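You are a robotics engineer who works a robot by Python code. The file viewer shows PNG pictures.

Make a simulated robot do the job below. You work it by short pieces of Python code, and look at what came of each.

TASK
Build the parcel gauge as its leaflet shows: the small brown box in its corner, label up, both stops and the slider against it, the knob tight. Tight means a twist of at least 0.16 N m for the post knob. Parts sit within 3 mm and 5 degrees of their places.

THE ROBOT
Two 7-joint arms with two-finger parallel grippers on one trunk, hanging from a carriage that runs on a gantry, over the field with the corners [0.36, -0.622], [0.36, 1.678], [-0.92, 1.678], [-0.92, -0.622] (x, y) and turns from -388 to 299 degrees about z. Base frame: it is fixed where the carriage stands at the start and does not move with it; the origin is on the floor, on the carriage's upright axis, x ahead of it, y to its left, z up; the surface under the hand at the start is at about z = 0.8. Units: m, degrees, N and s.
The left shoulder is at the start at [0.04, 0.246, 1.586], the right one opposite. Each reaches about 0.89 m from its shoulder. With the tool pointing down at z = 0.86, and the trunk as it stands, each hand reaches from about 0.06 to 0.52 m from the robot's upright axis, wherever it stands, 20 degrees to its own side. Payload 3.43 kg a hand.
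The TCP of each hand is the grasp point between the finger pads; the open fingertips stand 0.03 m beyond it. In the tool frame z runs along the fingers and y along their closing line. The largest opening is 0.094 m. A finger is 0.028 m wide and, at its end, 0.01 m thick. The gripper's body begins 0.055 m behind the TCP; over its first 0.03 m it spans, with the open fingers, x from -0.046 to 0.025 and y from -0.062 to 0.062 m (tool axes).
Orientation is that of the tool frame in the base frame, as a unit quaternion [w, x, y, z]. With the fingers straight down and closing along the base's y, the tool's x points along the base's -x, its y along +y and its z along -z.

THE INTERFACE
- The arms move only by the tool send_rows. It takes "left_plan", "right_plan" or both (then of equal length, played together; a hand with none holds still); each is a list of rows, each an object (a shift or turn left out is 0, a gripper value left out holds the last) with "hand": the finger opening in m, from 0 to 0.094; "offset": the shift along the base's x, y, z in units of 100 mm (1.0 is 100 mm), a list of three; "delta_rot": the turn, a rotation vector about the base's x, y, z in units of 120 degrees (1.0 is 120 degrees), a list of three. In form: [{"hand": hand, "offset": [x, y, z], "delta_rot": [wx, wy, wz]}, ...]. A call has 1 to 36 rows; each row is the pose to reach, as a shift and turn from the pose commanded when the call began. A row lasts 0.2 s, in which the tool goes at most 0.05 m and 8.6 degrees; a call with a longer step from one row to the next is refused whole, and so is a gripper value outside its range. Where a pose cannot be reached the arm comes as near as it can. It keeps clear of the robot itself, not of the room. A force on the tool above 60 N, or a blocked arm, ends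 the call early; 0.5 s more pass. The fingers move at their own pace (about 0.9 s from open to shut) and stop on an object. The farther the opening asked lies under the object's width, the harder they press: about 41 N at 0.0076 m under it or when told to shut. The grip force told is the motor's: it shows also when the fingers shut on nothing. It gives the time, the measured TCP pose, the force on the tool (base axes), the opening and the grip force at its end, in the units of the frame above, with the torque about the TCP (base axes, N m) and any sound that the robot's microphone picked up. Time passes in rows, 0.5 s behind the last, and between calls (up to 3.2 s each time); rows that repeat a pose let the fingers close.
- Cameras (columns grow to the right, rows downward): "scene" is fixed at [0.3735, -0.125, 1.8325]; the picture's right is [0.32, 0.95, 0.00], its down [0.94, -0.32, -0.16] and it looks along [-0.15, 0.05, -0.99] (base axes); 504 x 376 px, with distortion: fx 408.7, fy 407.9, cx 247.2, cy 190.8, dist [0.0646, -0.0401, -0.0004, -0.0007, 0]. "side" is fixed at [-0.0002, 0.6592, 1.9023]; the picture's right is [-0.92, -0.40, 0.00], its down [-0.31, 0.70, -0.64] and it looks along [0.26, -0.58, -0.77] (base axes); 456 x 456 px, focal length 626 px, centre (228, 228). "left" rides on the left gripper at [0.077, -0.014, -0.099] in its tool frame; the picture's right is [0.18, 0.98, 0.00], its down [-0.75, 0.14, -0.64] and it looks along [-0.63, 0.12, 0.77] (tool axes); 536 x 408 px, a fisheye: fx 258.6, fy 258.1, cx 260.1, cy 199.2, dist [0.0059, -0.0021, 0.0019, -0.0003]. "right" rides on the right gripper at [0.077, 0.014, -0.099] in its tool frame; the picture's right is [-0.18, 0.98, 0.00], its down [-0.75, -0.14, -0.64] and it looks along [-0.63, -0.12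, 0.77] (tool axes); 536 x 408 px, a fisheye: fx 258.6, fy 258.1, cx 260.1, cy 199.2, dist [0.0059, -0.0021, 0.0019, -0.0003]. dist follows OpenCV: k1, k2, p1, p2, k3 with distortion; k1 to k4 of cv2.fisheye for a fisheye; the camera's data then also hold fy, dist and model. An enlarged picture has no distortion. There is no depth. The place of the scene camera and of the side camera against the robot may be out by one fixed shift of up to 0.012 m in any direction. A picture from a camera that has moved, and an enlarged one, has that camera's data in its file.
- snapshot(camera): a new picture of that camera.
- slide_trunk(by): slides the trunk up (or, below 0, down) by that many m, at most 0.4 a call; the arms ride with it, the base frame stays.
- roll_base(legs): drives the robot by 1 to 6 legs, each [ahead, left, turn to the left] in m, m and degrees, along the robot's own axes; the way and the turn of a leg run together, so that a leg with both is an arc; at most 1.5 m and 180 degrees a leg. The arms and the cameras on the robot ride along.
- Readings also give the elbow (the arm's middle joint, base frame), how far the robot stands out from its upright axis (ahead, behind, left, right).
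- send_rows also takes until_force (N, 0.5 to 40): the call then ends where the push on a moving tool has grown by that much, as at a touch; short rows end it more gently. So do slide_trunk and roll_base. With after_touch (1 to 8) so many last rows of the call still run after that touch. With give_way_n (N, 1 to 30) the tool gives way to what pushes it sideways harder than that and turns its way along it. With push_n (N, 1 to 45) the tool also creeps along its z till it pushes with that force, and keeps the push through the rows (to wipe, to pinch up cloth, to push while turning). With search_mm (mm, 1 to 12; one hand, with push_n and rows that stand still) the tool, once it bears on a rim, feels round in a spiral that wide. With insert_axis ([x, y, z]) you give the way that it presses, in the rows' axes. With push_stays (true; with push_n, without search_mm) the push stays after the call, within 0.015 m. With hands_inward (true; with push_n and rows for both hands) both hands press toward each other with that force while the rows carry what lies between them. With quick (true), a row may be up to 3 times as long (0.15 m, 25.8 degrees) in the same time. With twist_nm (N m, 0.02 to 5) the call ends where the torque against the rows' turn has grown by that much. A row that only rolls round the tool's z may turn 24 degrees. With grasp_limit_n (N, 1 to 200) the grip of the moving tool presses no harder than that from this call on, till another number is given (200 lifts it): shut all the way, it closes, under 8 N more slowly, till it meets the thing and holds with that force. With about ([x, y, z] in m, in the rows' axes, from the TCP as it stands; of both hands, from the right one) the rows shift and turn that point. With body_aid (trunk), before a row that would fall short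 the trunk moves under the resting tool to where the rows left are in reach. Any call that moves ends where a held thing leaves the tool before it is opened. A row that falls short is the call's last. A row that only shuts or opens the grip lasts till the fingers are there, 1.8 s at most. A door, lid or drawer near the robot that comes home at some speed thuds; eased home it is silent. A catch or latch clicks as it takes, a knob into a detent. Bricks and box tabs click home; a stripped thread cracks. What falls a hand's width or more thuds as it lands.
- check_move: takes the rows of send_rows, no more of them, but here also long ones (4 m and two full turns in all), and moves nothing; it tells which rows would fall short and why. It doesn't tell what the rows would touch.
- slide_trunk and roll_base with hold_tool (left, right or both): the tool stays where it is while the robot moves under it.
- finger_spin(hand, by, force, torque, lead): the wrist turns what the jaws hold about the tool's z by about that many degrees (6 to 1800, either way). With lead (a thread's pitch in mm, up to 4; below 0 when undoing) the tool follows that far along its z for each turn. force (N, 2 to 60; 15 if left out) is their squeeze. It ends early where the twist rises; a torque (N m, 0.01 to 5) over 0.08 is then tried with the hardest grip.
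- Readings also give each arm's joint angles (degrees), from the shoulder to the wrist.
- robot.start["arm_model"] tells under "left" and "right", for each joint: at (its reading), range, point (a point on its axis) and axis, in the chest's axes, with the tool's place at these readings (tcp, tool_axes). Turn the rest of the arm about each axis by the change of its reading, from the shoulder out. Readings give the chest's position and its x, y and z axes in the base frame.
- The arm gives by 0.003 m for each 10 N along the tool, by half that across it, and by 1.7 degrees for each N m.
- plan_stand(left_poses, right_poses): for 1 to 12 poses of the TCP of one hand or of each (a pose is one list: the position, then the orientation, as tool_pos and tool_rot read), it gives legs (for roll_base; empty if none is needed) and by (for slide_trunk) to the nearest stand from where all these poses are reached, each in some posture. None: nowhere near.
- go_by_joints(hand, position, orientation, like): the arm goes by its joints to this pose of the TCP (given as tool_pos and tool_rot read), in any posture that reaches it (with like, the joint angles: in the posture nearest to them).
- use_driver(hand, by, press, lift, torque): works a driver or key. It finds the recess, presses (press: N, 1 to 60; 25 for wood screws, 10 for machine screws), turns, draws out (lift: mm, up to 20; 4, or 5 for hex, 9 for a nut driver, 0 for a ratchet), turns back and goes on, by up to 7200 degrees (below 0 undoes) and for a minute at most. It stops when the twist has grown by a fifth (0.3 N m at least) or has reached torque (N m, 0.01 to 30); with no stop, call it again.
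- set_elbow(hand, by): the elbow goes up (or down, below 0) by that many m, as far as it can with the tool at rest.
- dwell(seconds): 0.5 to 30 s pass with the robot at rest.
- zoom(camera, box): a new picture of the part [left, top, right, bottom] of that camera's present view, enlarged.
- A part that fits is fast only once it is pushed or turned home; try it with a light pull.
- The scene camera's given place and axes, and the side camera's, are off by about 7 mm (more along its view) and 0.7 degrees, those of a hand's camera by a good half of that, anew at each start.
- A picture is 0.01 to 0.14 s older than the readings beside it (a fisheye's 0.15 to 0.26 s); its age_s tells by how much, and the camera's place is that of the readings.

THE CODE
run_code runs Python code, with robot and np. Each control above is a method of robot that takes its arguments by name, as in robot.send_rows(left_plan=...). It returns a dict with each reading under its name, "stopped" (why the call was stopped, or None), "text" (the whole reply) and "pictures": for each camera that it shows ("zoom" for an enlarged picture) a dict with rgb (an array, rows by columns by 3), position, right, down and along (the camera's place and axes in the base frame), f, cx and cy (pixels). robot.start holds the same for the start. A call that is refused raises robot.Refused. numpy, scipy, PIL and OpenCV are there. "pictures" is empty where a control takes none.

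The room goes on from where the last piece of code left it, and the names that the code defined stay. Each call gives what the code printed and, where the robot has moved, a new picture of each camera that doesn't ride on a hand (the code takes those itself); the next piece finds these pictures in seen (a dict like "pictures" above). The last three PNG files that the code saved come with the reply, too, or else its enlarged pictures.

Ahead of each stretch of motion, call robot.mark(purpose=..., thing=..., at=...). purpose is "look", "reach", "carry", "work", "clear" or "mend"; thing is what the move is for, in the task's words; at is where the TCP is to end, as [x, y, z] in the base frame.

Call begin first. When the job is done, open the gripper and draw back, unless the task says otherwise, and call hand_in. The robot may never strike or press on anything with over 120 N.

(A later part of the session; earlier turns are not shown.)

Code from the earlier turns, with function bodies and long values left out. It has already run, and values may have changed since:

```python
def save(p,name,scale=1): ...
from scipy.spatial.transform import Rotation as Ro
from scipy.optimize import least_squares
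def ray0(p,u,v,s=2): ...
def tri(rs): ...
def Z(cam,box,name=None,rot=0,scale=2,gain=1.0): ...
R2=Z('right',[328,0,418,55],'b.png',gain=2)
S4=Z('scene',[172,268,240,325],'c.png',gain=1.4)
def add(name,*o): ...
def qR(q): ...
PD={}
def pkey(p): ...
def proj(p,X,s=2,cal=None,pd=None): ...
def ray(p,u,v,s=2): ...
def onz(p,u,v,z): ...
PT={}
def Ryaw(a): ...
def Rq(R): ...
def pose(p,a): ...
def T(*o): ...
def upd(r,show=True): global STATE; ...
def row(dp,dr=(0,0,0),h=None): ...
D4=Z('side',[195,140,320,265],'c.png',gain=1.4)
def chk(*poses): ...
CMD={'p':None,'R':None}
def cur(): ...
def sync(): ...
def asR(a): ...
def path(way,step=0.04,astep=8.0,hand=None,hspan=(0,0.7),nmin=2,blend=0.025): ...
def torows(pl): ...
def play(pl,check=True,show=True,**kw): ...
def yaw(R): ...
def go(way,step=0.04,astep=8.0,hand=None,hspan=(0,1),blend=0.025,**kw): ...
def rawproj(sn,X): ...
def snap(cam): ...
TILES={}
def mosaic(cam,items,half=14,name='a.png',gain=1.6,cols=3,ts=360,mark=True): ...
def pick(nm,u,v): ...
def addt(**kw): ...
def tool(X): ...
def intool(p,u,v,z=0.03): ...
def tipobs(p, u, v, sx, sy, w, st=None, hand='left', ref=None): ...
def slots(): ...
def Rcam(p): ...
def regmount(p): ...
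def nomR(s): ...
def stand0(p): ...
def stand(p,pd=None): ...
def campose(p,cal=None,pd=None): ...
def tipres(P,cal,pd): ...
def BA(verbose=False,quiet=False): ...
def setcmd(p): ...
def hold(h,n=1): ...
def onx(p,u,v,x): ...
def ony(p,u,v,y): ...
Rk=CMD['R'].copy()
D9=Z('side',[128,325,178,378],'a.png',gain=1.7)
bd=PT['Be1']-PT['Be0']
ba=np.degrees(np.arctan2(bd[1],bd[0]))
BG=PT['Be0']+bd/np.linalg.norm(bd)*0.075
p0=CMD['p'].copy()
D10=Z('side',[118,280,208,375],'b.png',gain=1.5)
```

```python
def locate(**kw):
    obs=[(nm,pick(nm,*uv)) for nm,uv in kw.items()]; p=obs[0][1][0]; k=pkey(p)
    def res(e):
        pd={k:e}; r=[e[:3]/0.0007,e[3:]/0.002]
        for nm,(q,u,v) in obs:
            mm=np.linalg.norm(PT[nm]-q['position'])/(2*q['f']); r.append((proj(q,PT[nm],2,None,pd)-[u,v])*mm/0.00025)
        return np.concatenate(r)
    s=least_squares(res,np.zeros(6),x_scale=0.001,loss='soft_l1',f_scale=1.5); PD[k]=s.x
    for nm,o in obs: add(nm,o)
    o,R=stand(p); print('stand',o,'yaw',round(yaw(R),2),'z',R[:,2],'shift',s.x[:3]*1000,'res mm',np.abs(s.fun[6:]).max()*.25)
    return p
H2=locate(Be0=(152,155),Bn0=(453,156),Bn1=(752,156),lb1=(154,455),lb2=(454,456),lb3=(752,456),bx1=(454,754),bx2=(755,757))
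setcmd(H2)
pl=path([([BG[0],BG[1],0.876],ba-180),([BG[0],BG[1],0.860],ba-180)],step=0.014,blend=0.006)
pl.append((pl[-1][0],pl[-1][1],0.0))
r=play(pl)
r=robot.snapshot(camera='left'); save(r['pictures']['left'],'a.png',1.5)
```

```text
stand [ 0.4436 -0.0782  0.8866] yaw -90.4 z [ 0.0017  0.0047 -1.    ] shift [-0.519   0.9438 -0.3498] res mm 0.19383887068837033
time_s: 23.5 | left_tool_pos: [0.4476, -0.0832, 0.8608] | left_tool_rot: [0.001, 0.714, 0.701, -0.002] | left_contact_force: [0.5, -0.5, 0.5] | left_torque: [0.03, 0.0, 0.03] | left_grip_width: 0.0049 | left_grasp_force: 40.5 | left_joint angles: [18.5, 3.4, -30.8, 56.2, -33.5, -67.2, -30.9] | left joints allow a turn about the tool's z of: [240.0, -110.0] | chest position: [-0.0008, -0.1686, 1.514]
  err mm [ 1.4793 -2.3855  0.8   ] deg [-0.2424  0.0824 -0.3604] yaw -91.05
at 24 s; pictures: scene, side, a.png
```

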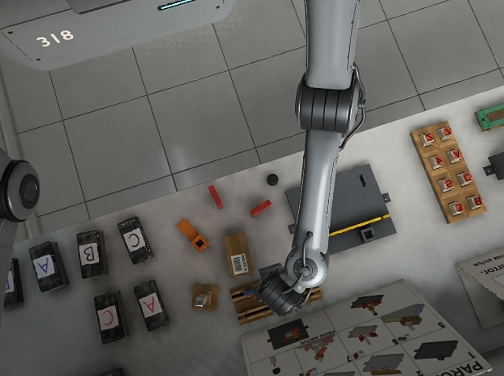

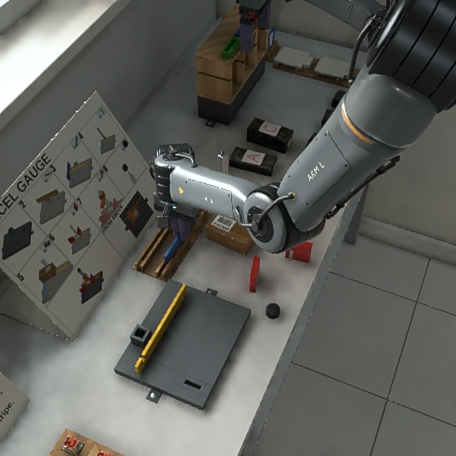

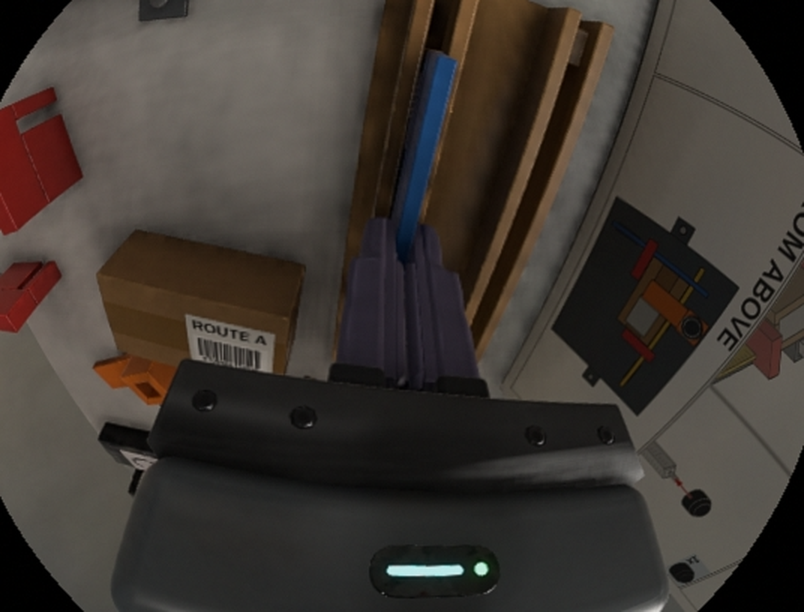

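```python
sync(); p0=CMD['p'].copy(); a0=yaw(CMD['R'])
dnb=p0[1]-(PT['Bn0'][1]+PT['Bn1'][1])/2; print(dnb)
tgt=np.array([0.378-dnb,0.2166,0.897])
robot.mark(purpose='carry',thing='blue rail',at=[float(tgt[0]),float(tgt[1]),0.862])
r=go([([p0[0],p0[1],0.928],a0),([tgt[0],tgt[1],0.928],0),(tgt,0)],step=0.03,blend=0.015)
r=robot.snapshot(camera='left'); save(r['pictures']['left'],'a.png',2)
D11=Z('side',[125,320,215,400],'b.png',gain=1.6)
```

```text
0.050760978861778605
time_s: 27.2 | left_tool_pos: [0.3258, 0.2173, 0.8983] | left_tool_rot: [-0.002, -0.002, 1.0, 0.004] | left_contact_force: [-0.4, -0.7, -0.7] | left_torque: [0.0, 0.0, 0.01] | left_grip_width: 0.0049 | left_grasp_force: 41.2 | left_joint angles: [-10.8, -0.1, 25.9, 90.7, -24.1, -80.0, -1.4] | left joints allow a turn about the tool's z of: [270.0, -150.0] | chest position: [-0.0008, -0.1686, 1.5141]
  err mm [-1.439  0.7    1.3  ] deg [0.4584 0.2292 0.2292] yaw 0.23
at 27 s; pictures: scene, side, a.png, b.png
```

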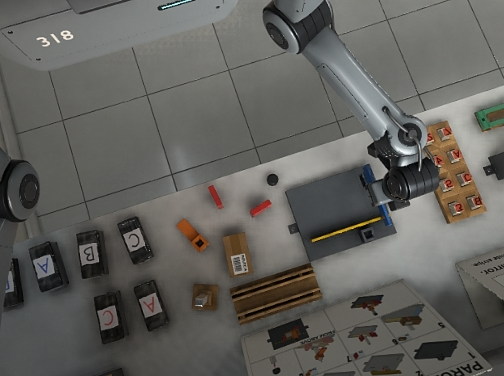

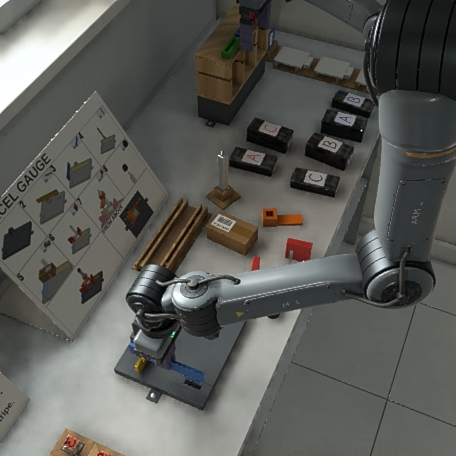

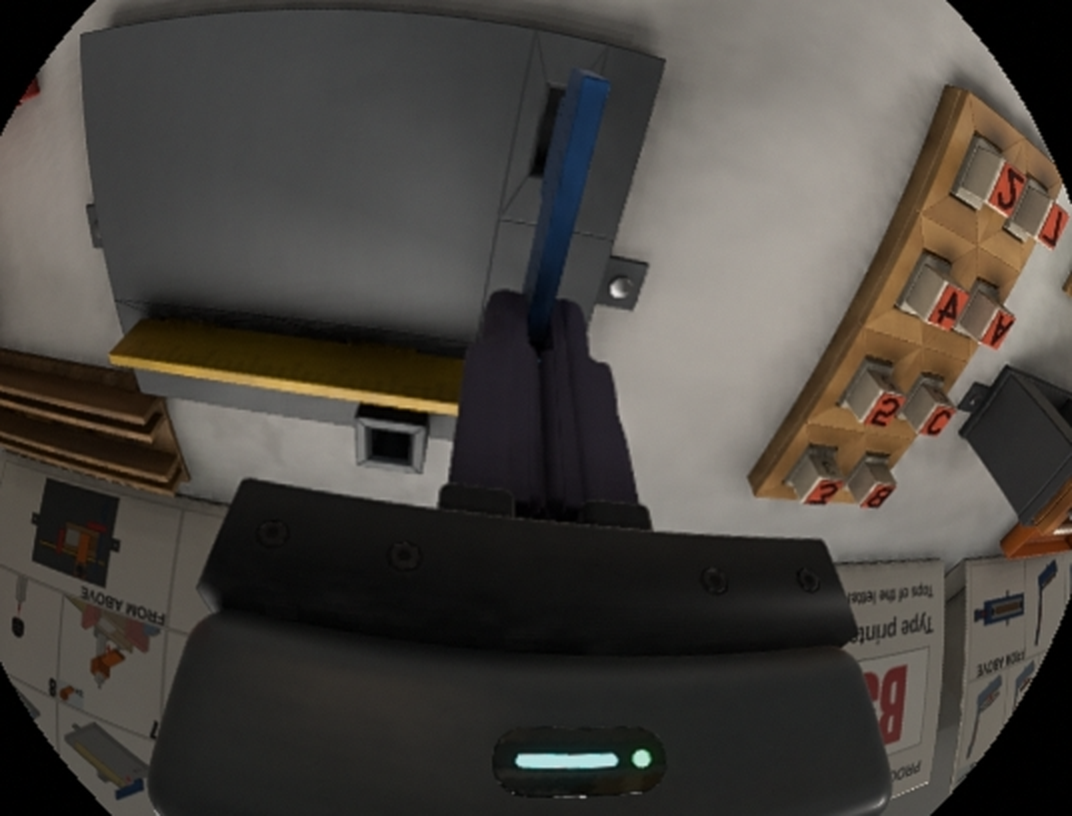

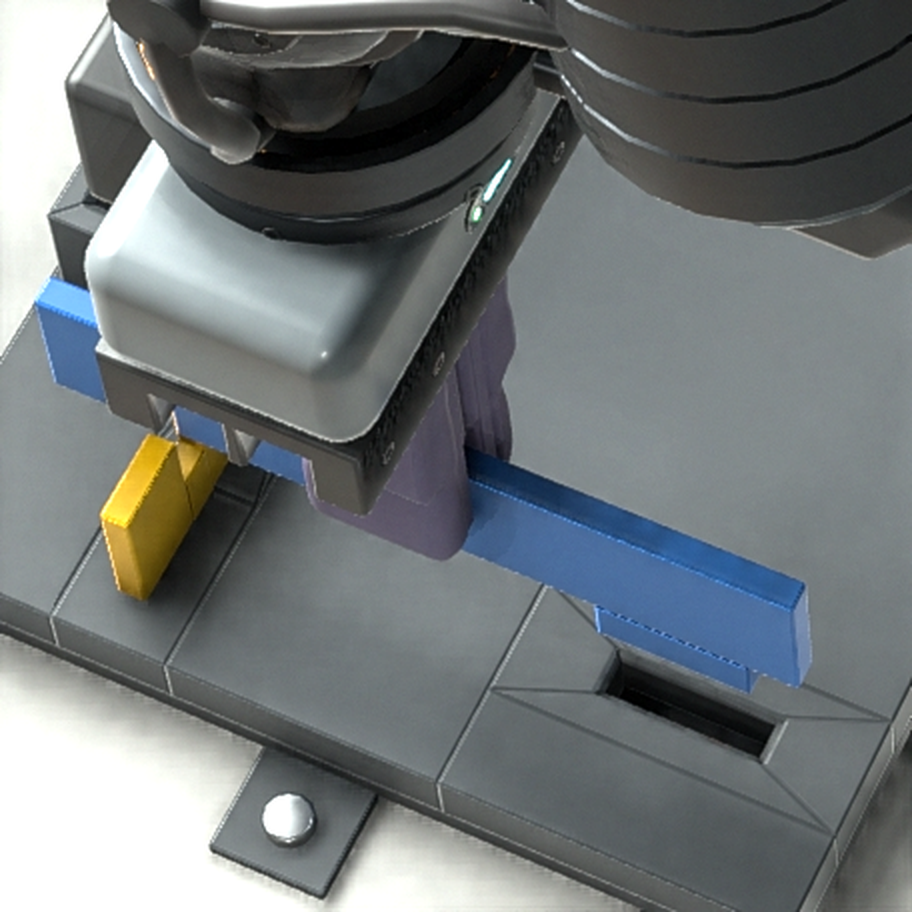

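```python
p_,R_=cur()
PT['hBe1']=p_+np.array([-.0773,0,-.0155]); PT['hBe0']=p_+np.array([.0727,0,-.0155])
mosaic('left',['A','B','m5','k1','k3','k4','m7','scr2','hBe1'],half=10,cols=3,ts=300,name='a.png')
S8=Z('scene',[352,158,400,232],'b.png',gain=1.6)
```

```text
at 27 s; pictures: a.png, b.png
```

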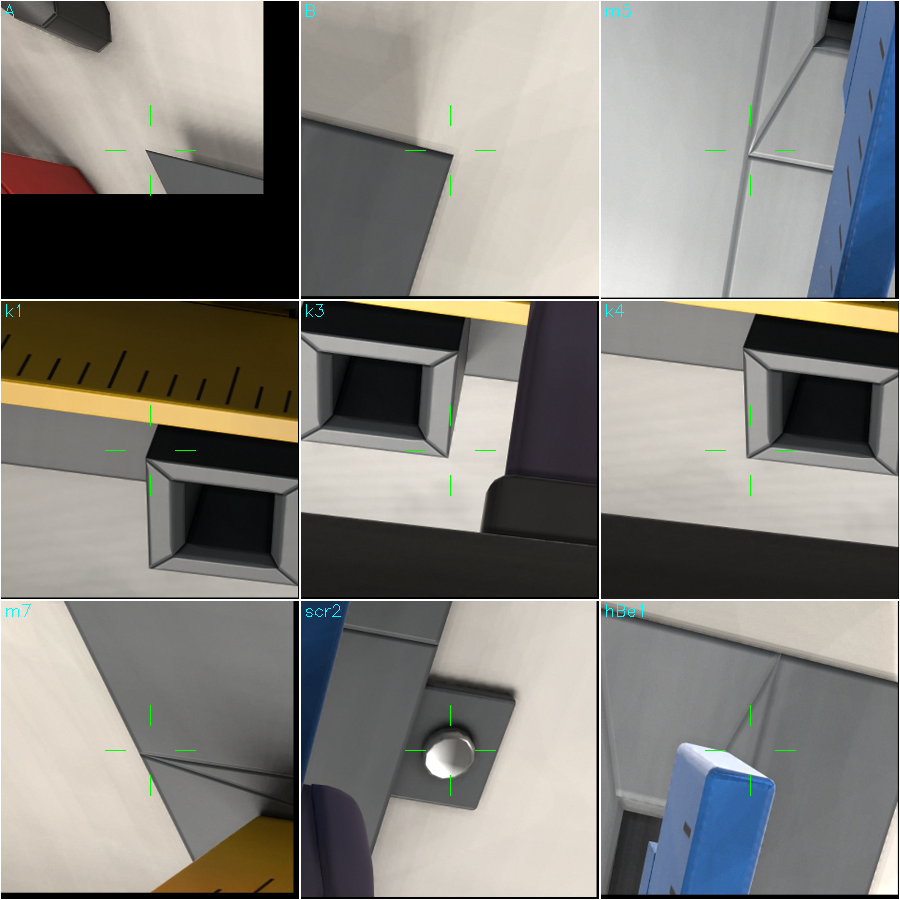

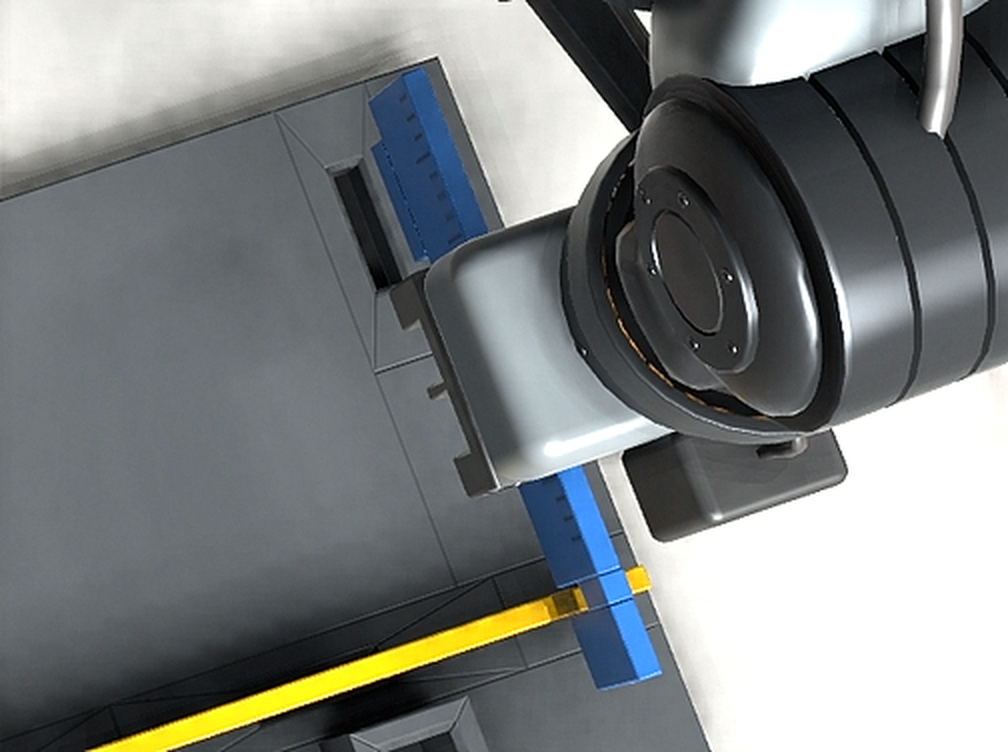

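```python
H3=locate(A=(146,151),B=(453,156),m5=(749,156),k1=(146,458),k3=(448,457),k4=(747,457),m7=(140,754))
e1=T(pick('hBe1',742,774),(D11,800,593),(S8,413,72)); e0=T((D11,43,291),(S8,650,677)); print(e1,e0)
print('blue notch',onz(S8,610,571,e0[0][2]),onz(S8,621,601,e0[0][2]))
print('yellow notch',onz(D10,266,718,.846),onz(D10,244,750,.846),onz(S8,553,607,.846),onz(D10,668,37,.846),onz(D10,199,829,.846), onz(S8,648,576,.846))
yy=e1[0][1]+.003; print('tab',ony(D11,598,632,yy),ony(D11,748,692,yy),ony(D11,800,687,yy))
print(slots(),'m5',onz(D11,543,586,.816),PT['m5'],onz(D11,492,690,.816),PT['m6'])
print('slot',np.mean([onz(D11,u,v,.816) for u,v in [(617,648),(788,716),(764,762),(592,692)]],0))
```

```text
stand [0.3261 0.2174 0.8972] yaw 0.3 z [-0.0038  0.0086 -1.    ] shift [-0.5338  0.1669 -1.4648] res mm 0.6910592373148624
(array([0.2497, 0.2176, 0.8814]), [0.3, 0.3, 0.6]) (array([0.3996, 0.2188, 0.8799]), [0.1, 0.1])
blue notch [0.3741 0.2191 0.8799] [0.3813 0.219  0.8799]
yellow notch [0.3776 0.2136 0.846 ] [0.3781 0.2213 0.846 ] [0.3778 0.2151 0.846 ] [0.3781 0.0396 0.846 ] [0.3778 0.2394 0.846 ] [0.378  0.2393 0.846 ]
tab [0.2899 0.2206 0.8391] [0.2599 0.2206 0.8403] [0.2492 0.2206 0.8513]
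{'Y1': array([0.3781, 0.0685, 0.816 ]), 'Y2': array([0.378, 0.164, 0.816]), 'B': array([0.2748, 0.2165, 0.816 ]), 'K': array([0.406 , 0.1738, 0.8437])} m5 [0.3097 0.2068 0.816 ] [0.3101 0.2048 0.8159] [0.3088 0.229  0.816 ] [0.3096 0.2285 0.8158]
slot [0.2746 0.2169 0.816 ]
at 27 s; pictures: none, as the robot has not moved
```

```python
setcmd(H3); p0=CMD['p'].copy(); Rk=Ro.from_rotvec(np.radians([-0.45,-0.45,0])).as_matrix()@CMD['R']
pl=[(p0+np.array([0,-0.001,-d]),Rk,None) for d in (0.002,0.005,0.009,0.013,0.017,0.021,0.025,0.029,0.033,0.036,0.039)]
r=play(pl,until_force=12)
print(cur()[0]-p0)
D12=Z('side',[125,330,215,410],'b.png',gain=1.6)
```

```text
time_s: 29.4 | left_tool_pos: [0.3277, 0.2166, 0.8765] | left_tool_rot: [0.005, 0.0, 1.0, -0.001] | left_contact_force: [-0.7, 0.4, 0.1] | left_torque: [0.02, -0.03, -0.01] | left_grip_width: 0.0049 | left_grasp_force: 40.8 | left_joint angles: [-10.4, 1.1, 24.6, 86.3, -23.1, -75.7, -1.6] | left joints allow a turn about the tool's z of: [270.0, -130.0] | chest position: [-0.0006, -0.1685, 1.5139] | stopped in row 9 (left hand): the force on the tool changed by as much as was asked; the commanded pose now lies on the row's line, as far along as the tool got
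STOPPED stopped in row 9 (left hand): the force on the tool changed by as much as was asked; the commanded pose now lies on the row's line, as far along as the tool got
  err mm [0. 0. 0.] deg [0. 0. 0.] yaw 0.0
[ 0.0016 -0.0008 -0.0207]
at 29 s; pictures: scene, side, b.png
```

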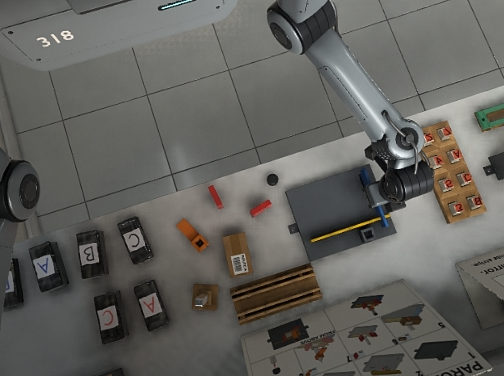

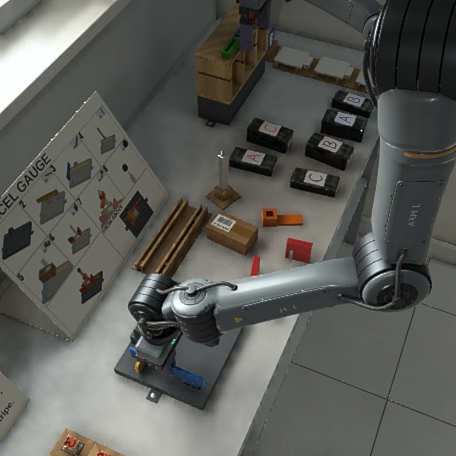

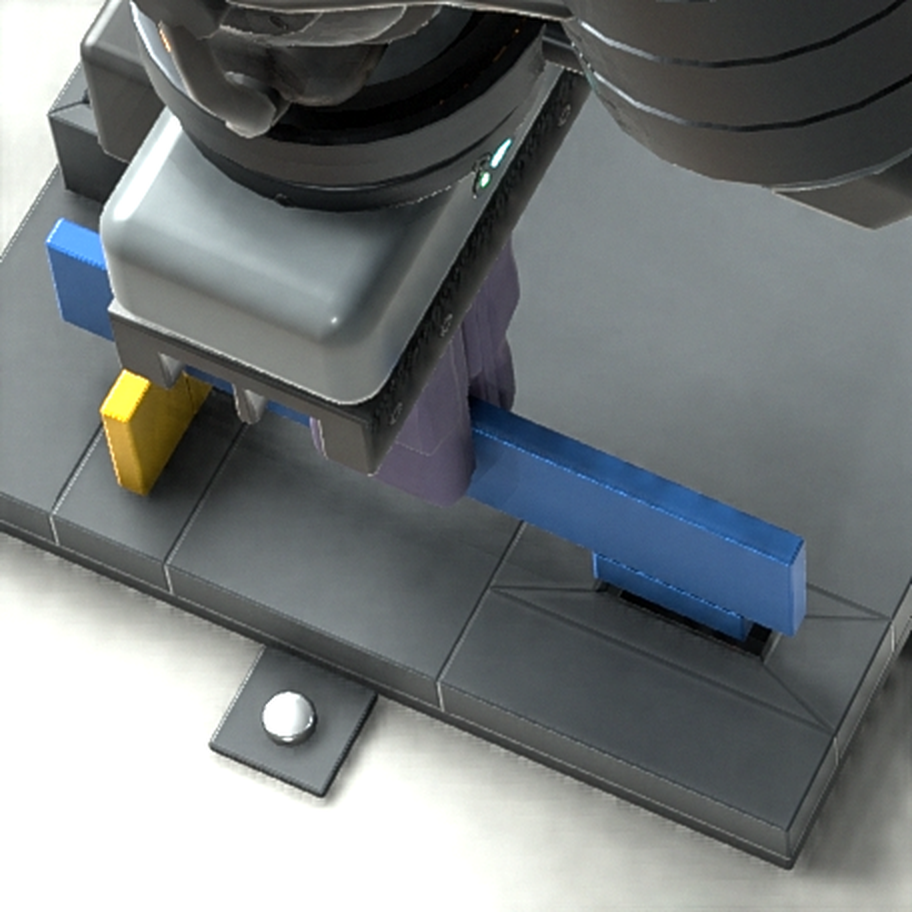

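```python
S9=Z('scene',[352,158,400,232],'a.png',gain=1.6)
S10=Z('scene',[372,205,398,228],'b.png',gain=1.6)
p_,R_=cur(); PT['hBe1']=p_+np.array([-.0773,0,-.0155])
mosaic('left',['B','m5','k1','k3','k4','hBe1'],half=10,cols=3,ts=300,name='c.png')
```

```text
at 29 s; pictures: a.png, b.png, c.png
```

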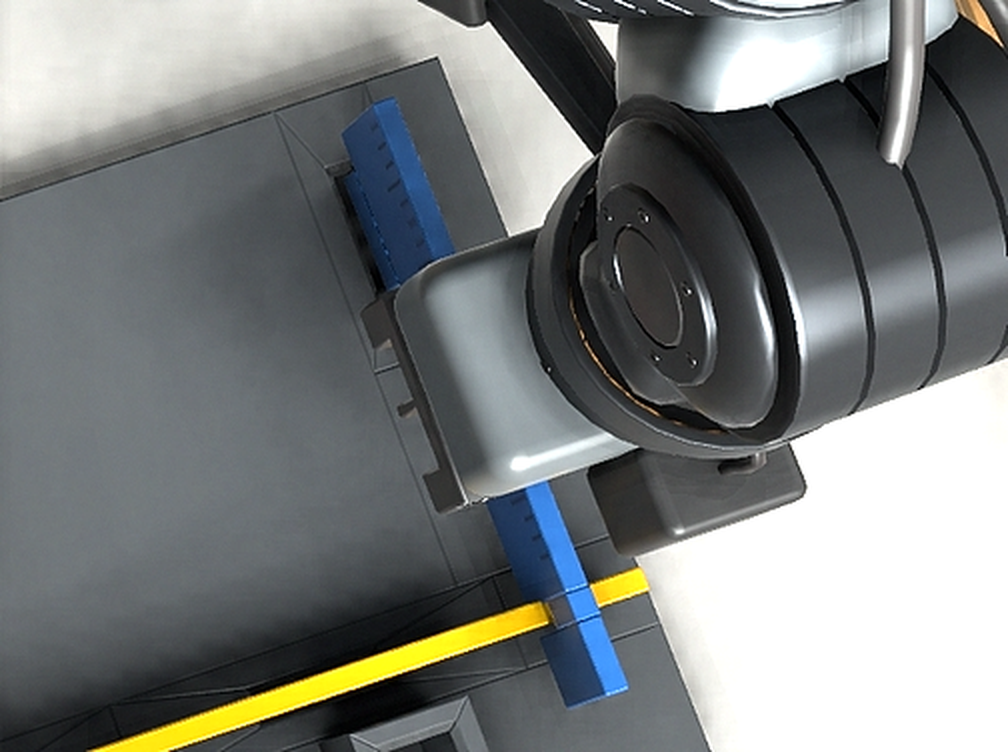

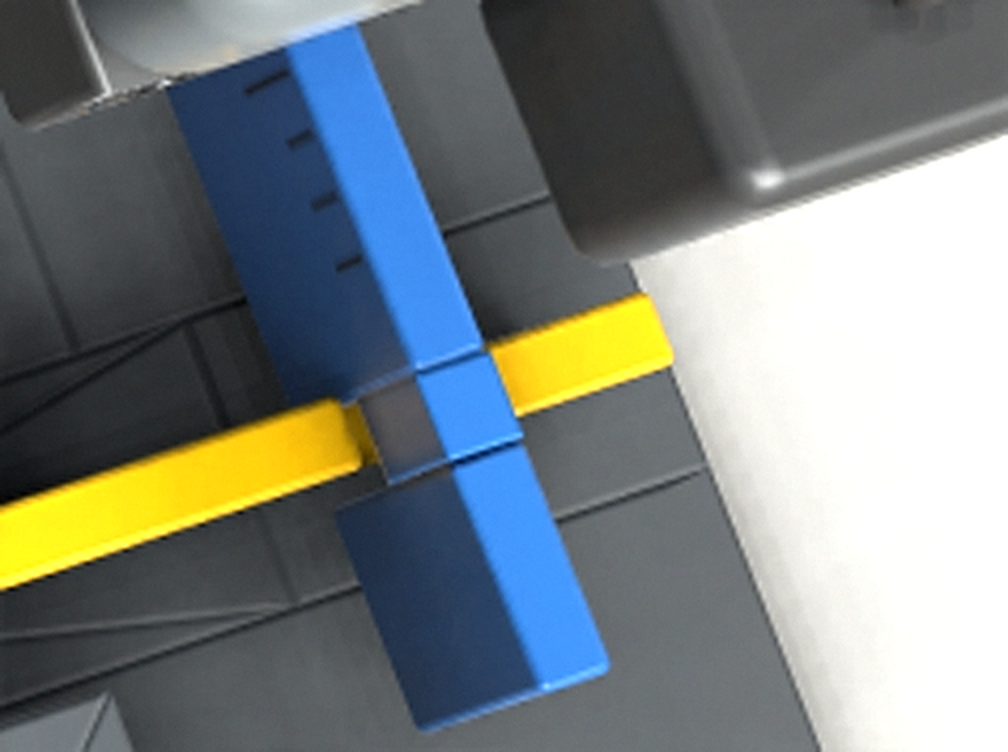

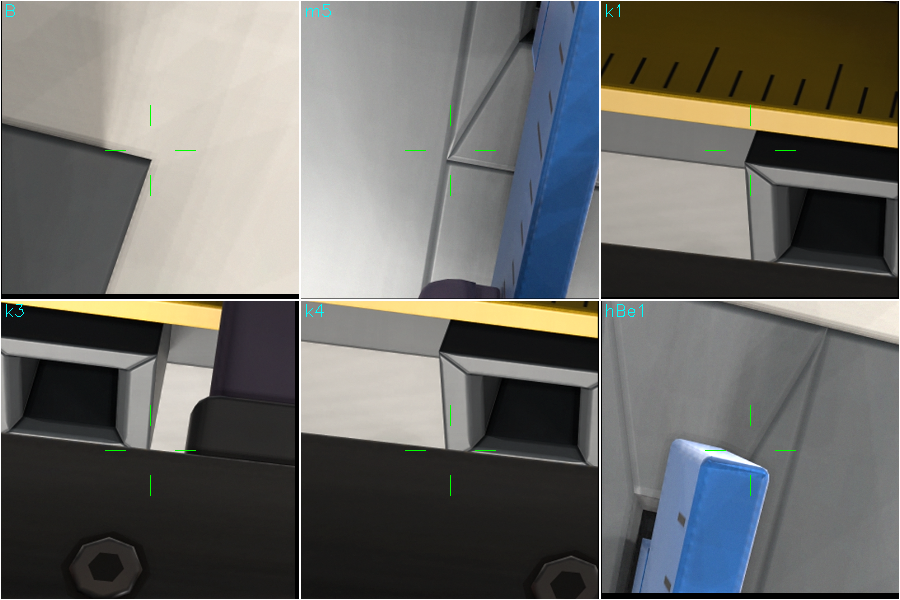

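```python
H4=locate(B=(152,160),m5=(447,160),k1=(745,163))
e1=T(pick('hBe1',736,463),(D12,798,547),(S9,386,101)); e0=T((D12,55,232),(S9,616,692),(S10,574,678)); print(e1,e0)
print('blue notch',onz(S10,450,359,e0[0][2]),onz(S10,488,452,e0[0][2]))
print('yellow',onz(S10,350,433,.846),onz(S10,659,328,.846),onz(S10,0,548,.846))
yy=e1[0][1]+.003; print('tab',ony(D12,597,579,yy),ony(D12,742,640,yy),ony(D12,794,636,yy))
```

```text
stand [0.3272 0.2162 0.8741] yaw 0.05 z [ 0.01   -0.0001 -1.    ] shift [-0.7493  0.1712 -2.1105] res mm 0.14624756375287923
(array([0.2512, 0.2168, 0.8579]), [0.9, 0.1, 0.9]) (array([0.4009, 0.217 , 0.8605]), [0.1, 0.1, 0.1])
blue notch [0.3756 0.2171 0.8605] [0.383  0.2172 0.8605]
yellow [0.3785 0.2127 0.846 ] [0.3784 0.2382 0.846 ] [0.3783 0.1841 0.846 ]
tab [0.292  0.2198 0.8167] [0.2626 0.2198 0.8167] [0.2517 0.2198 0.8276]
at 29 s; pictures: none, as the robot has not moved
```

```python
setcmd(H4); p0=CMD['p'].copy(); Rk=Ro.from_rotvec(np.radians([0,0.8,0])).as_matrix()@CMD['R']
robot.mark(purpose='carry',thing='blue rail',at=[float(p0[0]-.0015),float(p0[1]),0.861])
pl=[(p0+np.array([-0.0016,0,-d]),Rk,None) for d in (-0.001,0.001,0.004,0.007,0.010,0.013,0.016,0.019)]
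r=play(pl,until_force=12)
print(cur()[0]-p0)
D12=Z('side',[125,330,215,410],'b.png',gain=1.6)
S10=Z('scene',[372,205,398,228],'c.png',gain=1.6)
```

```text
time_s: 31.7 | left_tool_pos: [0.3267, 0.2158, 0.8614] | left_tool_rot: [-0.005, -0.002, 1.0, -0.001] | left_contact_force: [2.8, -0.8, 0.2] | left_torque: [0.03, -0.07, 0.0] | left_grip_width: 0.0049 | left_grasp_force: 41.4 | left_joint angles: [-9.7, 2.1, 23.4, 83.1, -21.9, -74.6, -1.3] | left joints allow a turn about the tool's z of: [270.0, -120.0] | chest position: [-0.0004, -0.1686, 1.5139] | stopped in row 8 (left hand): the force on the tool changed by as much as was asked; the commanded pose now lies on the row's line, as far along as the tool got
STOPPED stopped in row 8 (left hand): the force on the tool changed by as much as was asked; the commanded pose now lies on the row's line, as far along as the tool got
  err mm [0. 0. 0.] deg [0. 0. 0.] yaw 0.23
[-0.0005 -0.0004 -0.0127]
at 32 s; pictures: scene, side, b.png, c.png
```

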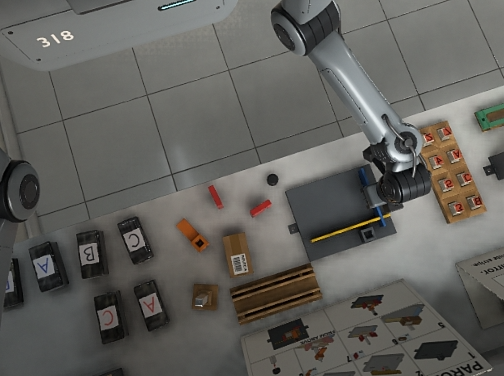

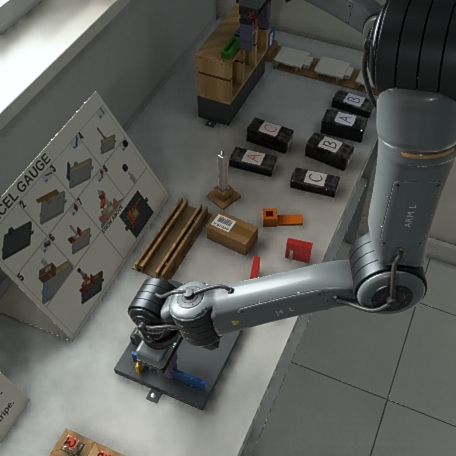

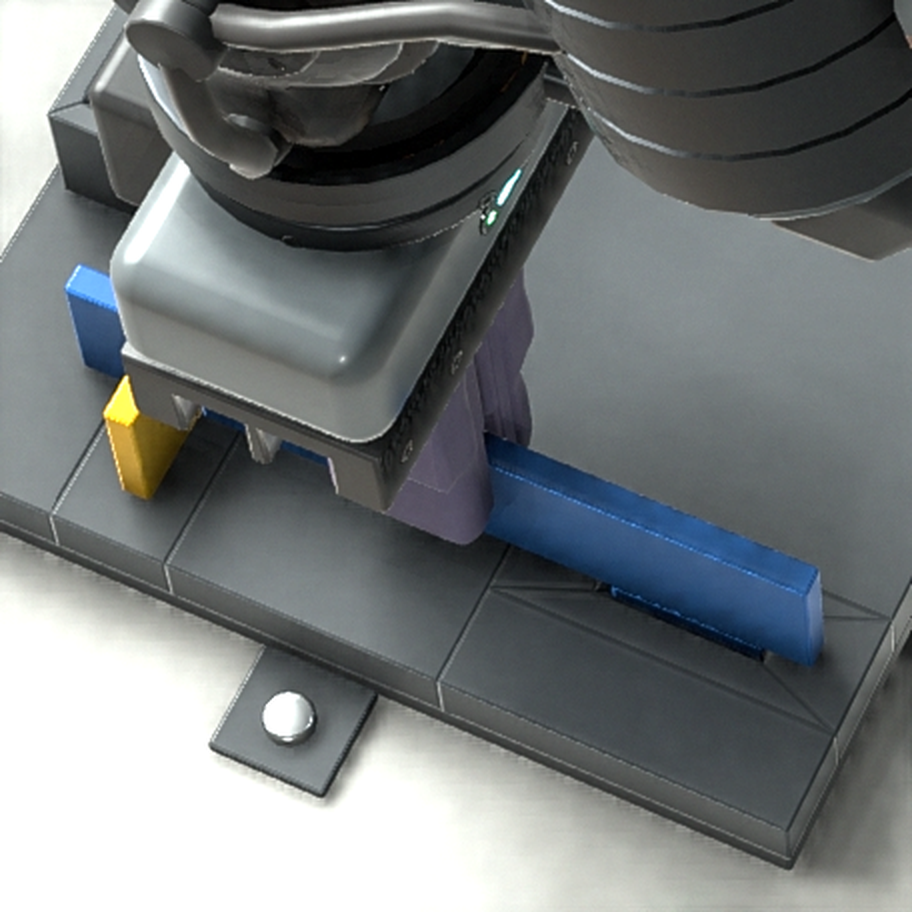

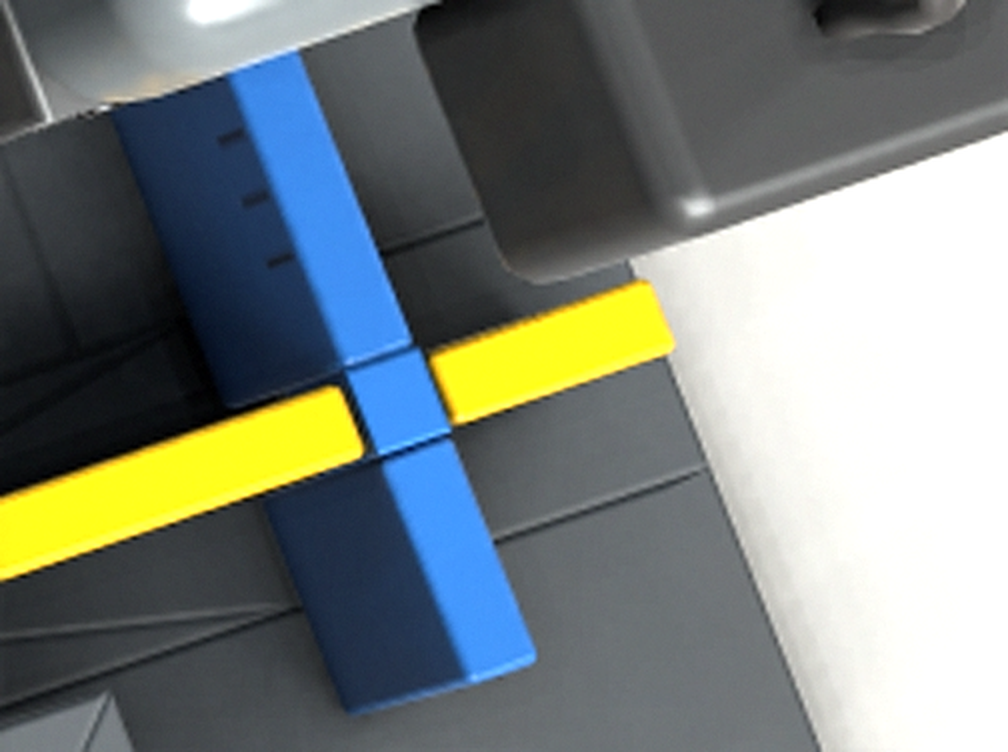

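```python
print(T((D12,73,276),(S10,502,670)), ony(D12,815,578,0.2166), ony(D12,811,665,0.2196))
print('post',PT['p1'],PT['p2'],PT['p3'],PT['p4'],PT['pt'])
pc=np.mean([PT[k] for k in('p1','p2','p3','p4')],0)
def ang(a,b): d=PT[b]-PT[a]; return np.degrees(np.arctan2(d[1],d[0]))
pa=np.mean([ang('p1','p4'),ang('p2','p3'),ang('p1','p2')-90,ang('p4','p3')-90]); print(pc,pa,ang('h1','h4'),ang('h2','h3'))
print('holder top',T((S4,394,297),(R2,331,407),(D4,277,349)),T((S4,560,490),(R2,406,707),(D4,136,350)))
```

```text
(array([0.399 , 0.2172, 0.8458]), [0.0, 0.0]) [0.2483 0.2166 0.8476] [0.2488 0.2196 0.8179]
post [ 0.414  -0.252   0.9336] [ 0.4198 -0.2373  0.9335] [ 0.4347 -0.2431  0.9335] [ 0.4288 -0.2579  0.9337] [ 0.4243 -0.2475  0.9483]
[ 0.4243 -0.2476  0.9336] -21.60581956581858 -21.74583688805008 -21.50413766316276
holder top (array([ 0.4038, -0.2571,  0.8292]), [0.2, 0.1, 0.1]) (array([ 0.4452, -0.239 ,  0.8284]), [0.4, 0.2, 0.2])
at 32 s; pictures: none, as the robot has not moved
```

```python
p0=CMD['p'].copy()
robot.mark(purpose='clear',thing='blue rail',at=[float(p0[0]),float(p0[1]),0.91])
r=play(hold(0.03),check=False); sync()
robot.mark(purpose='reach',thing='post',at=[float(pc[0]),float(pc[1]),0.915])
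r=go([([p0[0],p0[1],0.91],0),([0.41,-0.17,1.0],-18),([pc[0],pc[1],1.0],pa),([pc[0],pc[1],0.965],pa)],step=0.04,blend=0.018,hand=0.05,hspan=(0.3,1))
mosaic('left',['pt','p1','p2','p3','p4','h1','h2','lb1','lb3','sl2','rk1','rk2'],half=10,cols=4,ts=280,name='a.png')
D13=Z('side',[118,320,215,410],'b.png',gain=1.5)
```

```text
time_s: 32.5 | left_tool_pos: [0.3247, 0.216, 0.8616] | left_tool_rot: [-0.005, -0.002, 1.0, -0.001] | left_contact_force: [0.3, -0.6, -0.4] | left_mean force: [1.52, 0.01, 0.32] | left_torque: [-0.01, -0.02, 0.05] | left_grip_width: 0.0296 | left_grasp_force: 0.0 | left_joint angles: [-9.8, 2.1, 23.5, 83.2, -22.0, -74.5, -1.3] | left joints allow a turn about the tool's z of: [270.0, -120.0] | chest position: [-0.0007, -0.1686, 1.514]
  err mm [-2.   0.2  0.2] deg [0. 0. 0.] yaw 0.23
time_s: 38.6 | left_tool_pos: [0.4245, -0.2487, 0.966] | left_tool_rot: [0.0, 0.19, 0.982, 0.0] | left_contact_force: [0.5, 0.8, -0.7] | left_torque: [-0.01, 0.01, 0.01] | left_grip_width: 0.0498 | left_grasp_force: 0.1 | left_joint angles: [49.6, -7.5, -78.8, 48.9, -71.2, -39.5, 113.7] | left joints allow a turn about the tool's z of: [330.0, -110.0] | chest position: [-0.0012, -0.1686, 1.5158]
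  err mm [ 0.1841 -1.0941  1.    ] deg [ 0.     0.    -0.295] yaw -21.9
outside sl2 292.39064886009714 -27.385817025429105
at 39 s; pictures: scene, side, a.png, b.png
```

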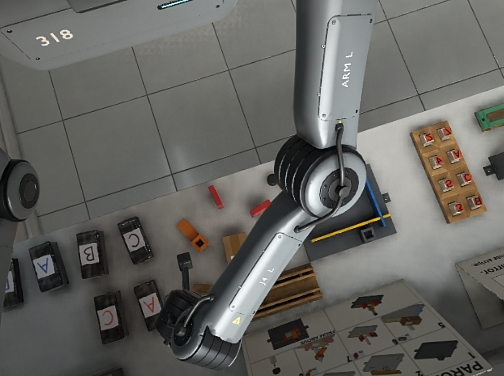

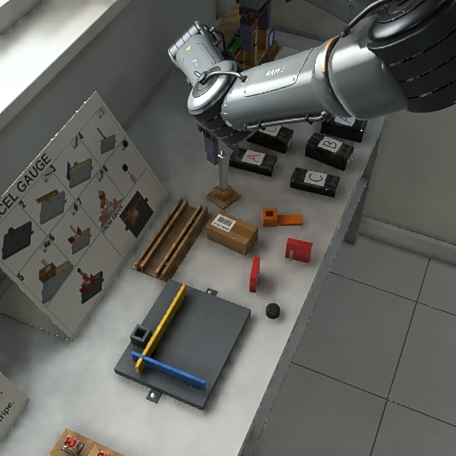

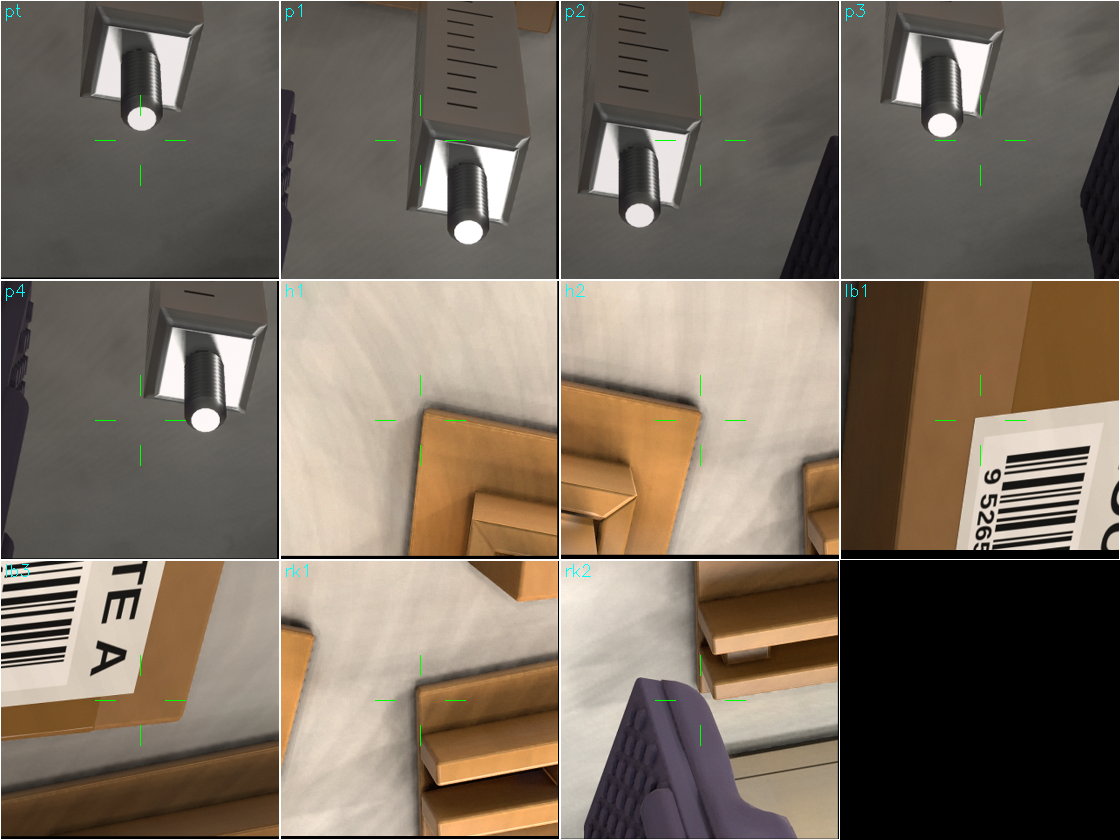

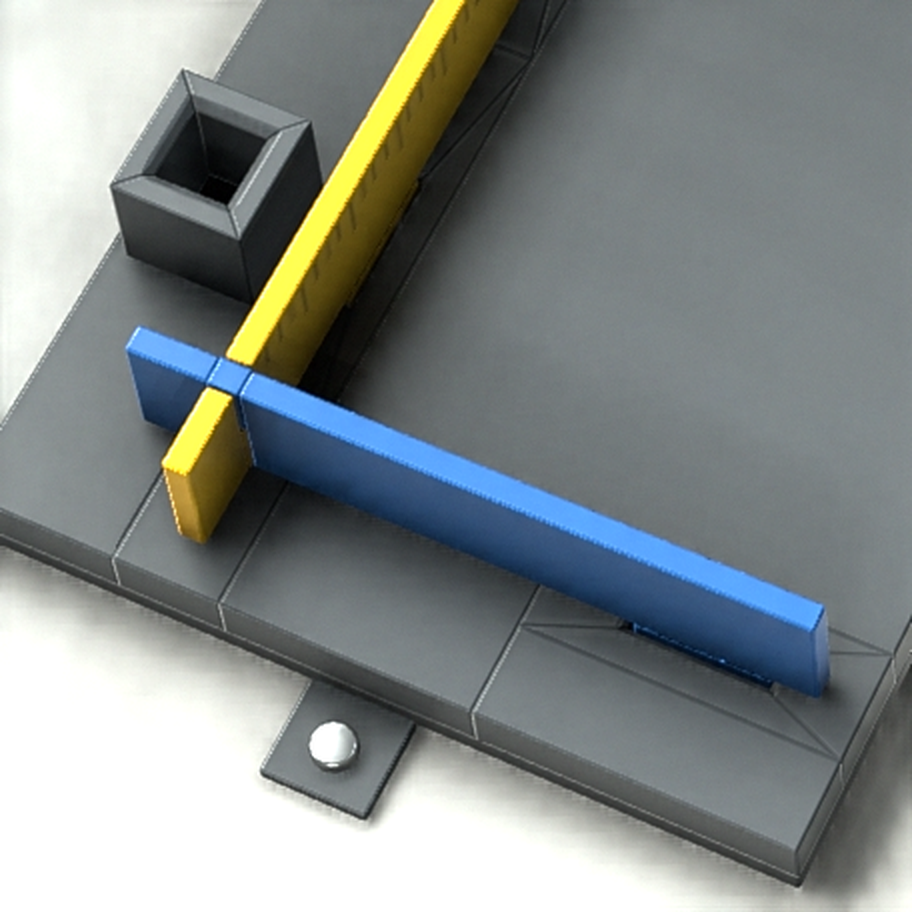

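```python
H5=locate(pt=(141,119),p1=(425,120),p2=(700,121),p3=(979,116),p4=(144,396),h1=(426,409),h2=(701,411),lb1=(975,418),lb3=(133,693))
BA()
pc=np.mean([PT[k] for k in('p1','p2','p3','p4')],0); print(pc,PT['pt'],stand(H5)[0],yaw(stand(H5)[1]),stand(H5)[1][:,2],CMD['p'],slots())
```

```text
stand [ 0.4249 -0.2483  0.9708] yaw -21.71 z [ 0.0021 -0.004  -1.    ] shift [ 0.2637 -0.3282  5.3117] res mm 0.5080263142139112
rms sig 0.8017292699336891
 out Ye0 scene [0.3766 3.6417]
 out so1 right [0.0708 3.8318]
scene [ 4.6991  0.2503 -1.1243] [ 0.3667 -0.1833 -0.2856]
side [ 0.4807  7.6549 11.6829] [ 0.0381 -0.4852 -0.0244]
left [-2.0431 -4.2853 -3.369 ] [ 0.0548 -0.1478  0.0477]
right [-1.7957 -0.4572 -3.899 ] [-0.127   0.0196 -0.0293]
[ 0.4243 -0.2475  0.9336] [ 0.4243 -0.2475  0.9488] [ 0.4251 -0.2483  0.9707] -21.75833658537747 [ 0.0011 -0.0024 -1.    ] [ 0.4243 -0.2476  0.965 ] {'Y1': array([0.3783, 0.0683, 0.8169]), 'Y2': array([0.3783, 0.1637, 0.8169]), 'B': array([0.2752, 0.2163, 0.8169]), 'K': array([0.4063, 0.1735, 0.8447])}
at 39 s; pictures: none, as the robot has not moved
```

```python
old=TILES['pt'][0]
mosaic('left',['pt','p1','p2','p3','p4','h1','h2','lb1','lb3'],half=10,cols=3,ts=280,name='a.png')
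new=TILES['pt'][0]; print(old['position'],new['position'],old['age_s'],new['age_s'])
r=robot.snapshot(camera='left'); print(r['text'])
```

```text
[ 0.3482 -0.2318  1.0644] [ 0.3482 -0.2318  1.0644] 0.191 0.191
taken
at 39 s; pictures: a.png
```

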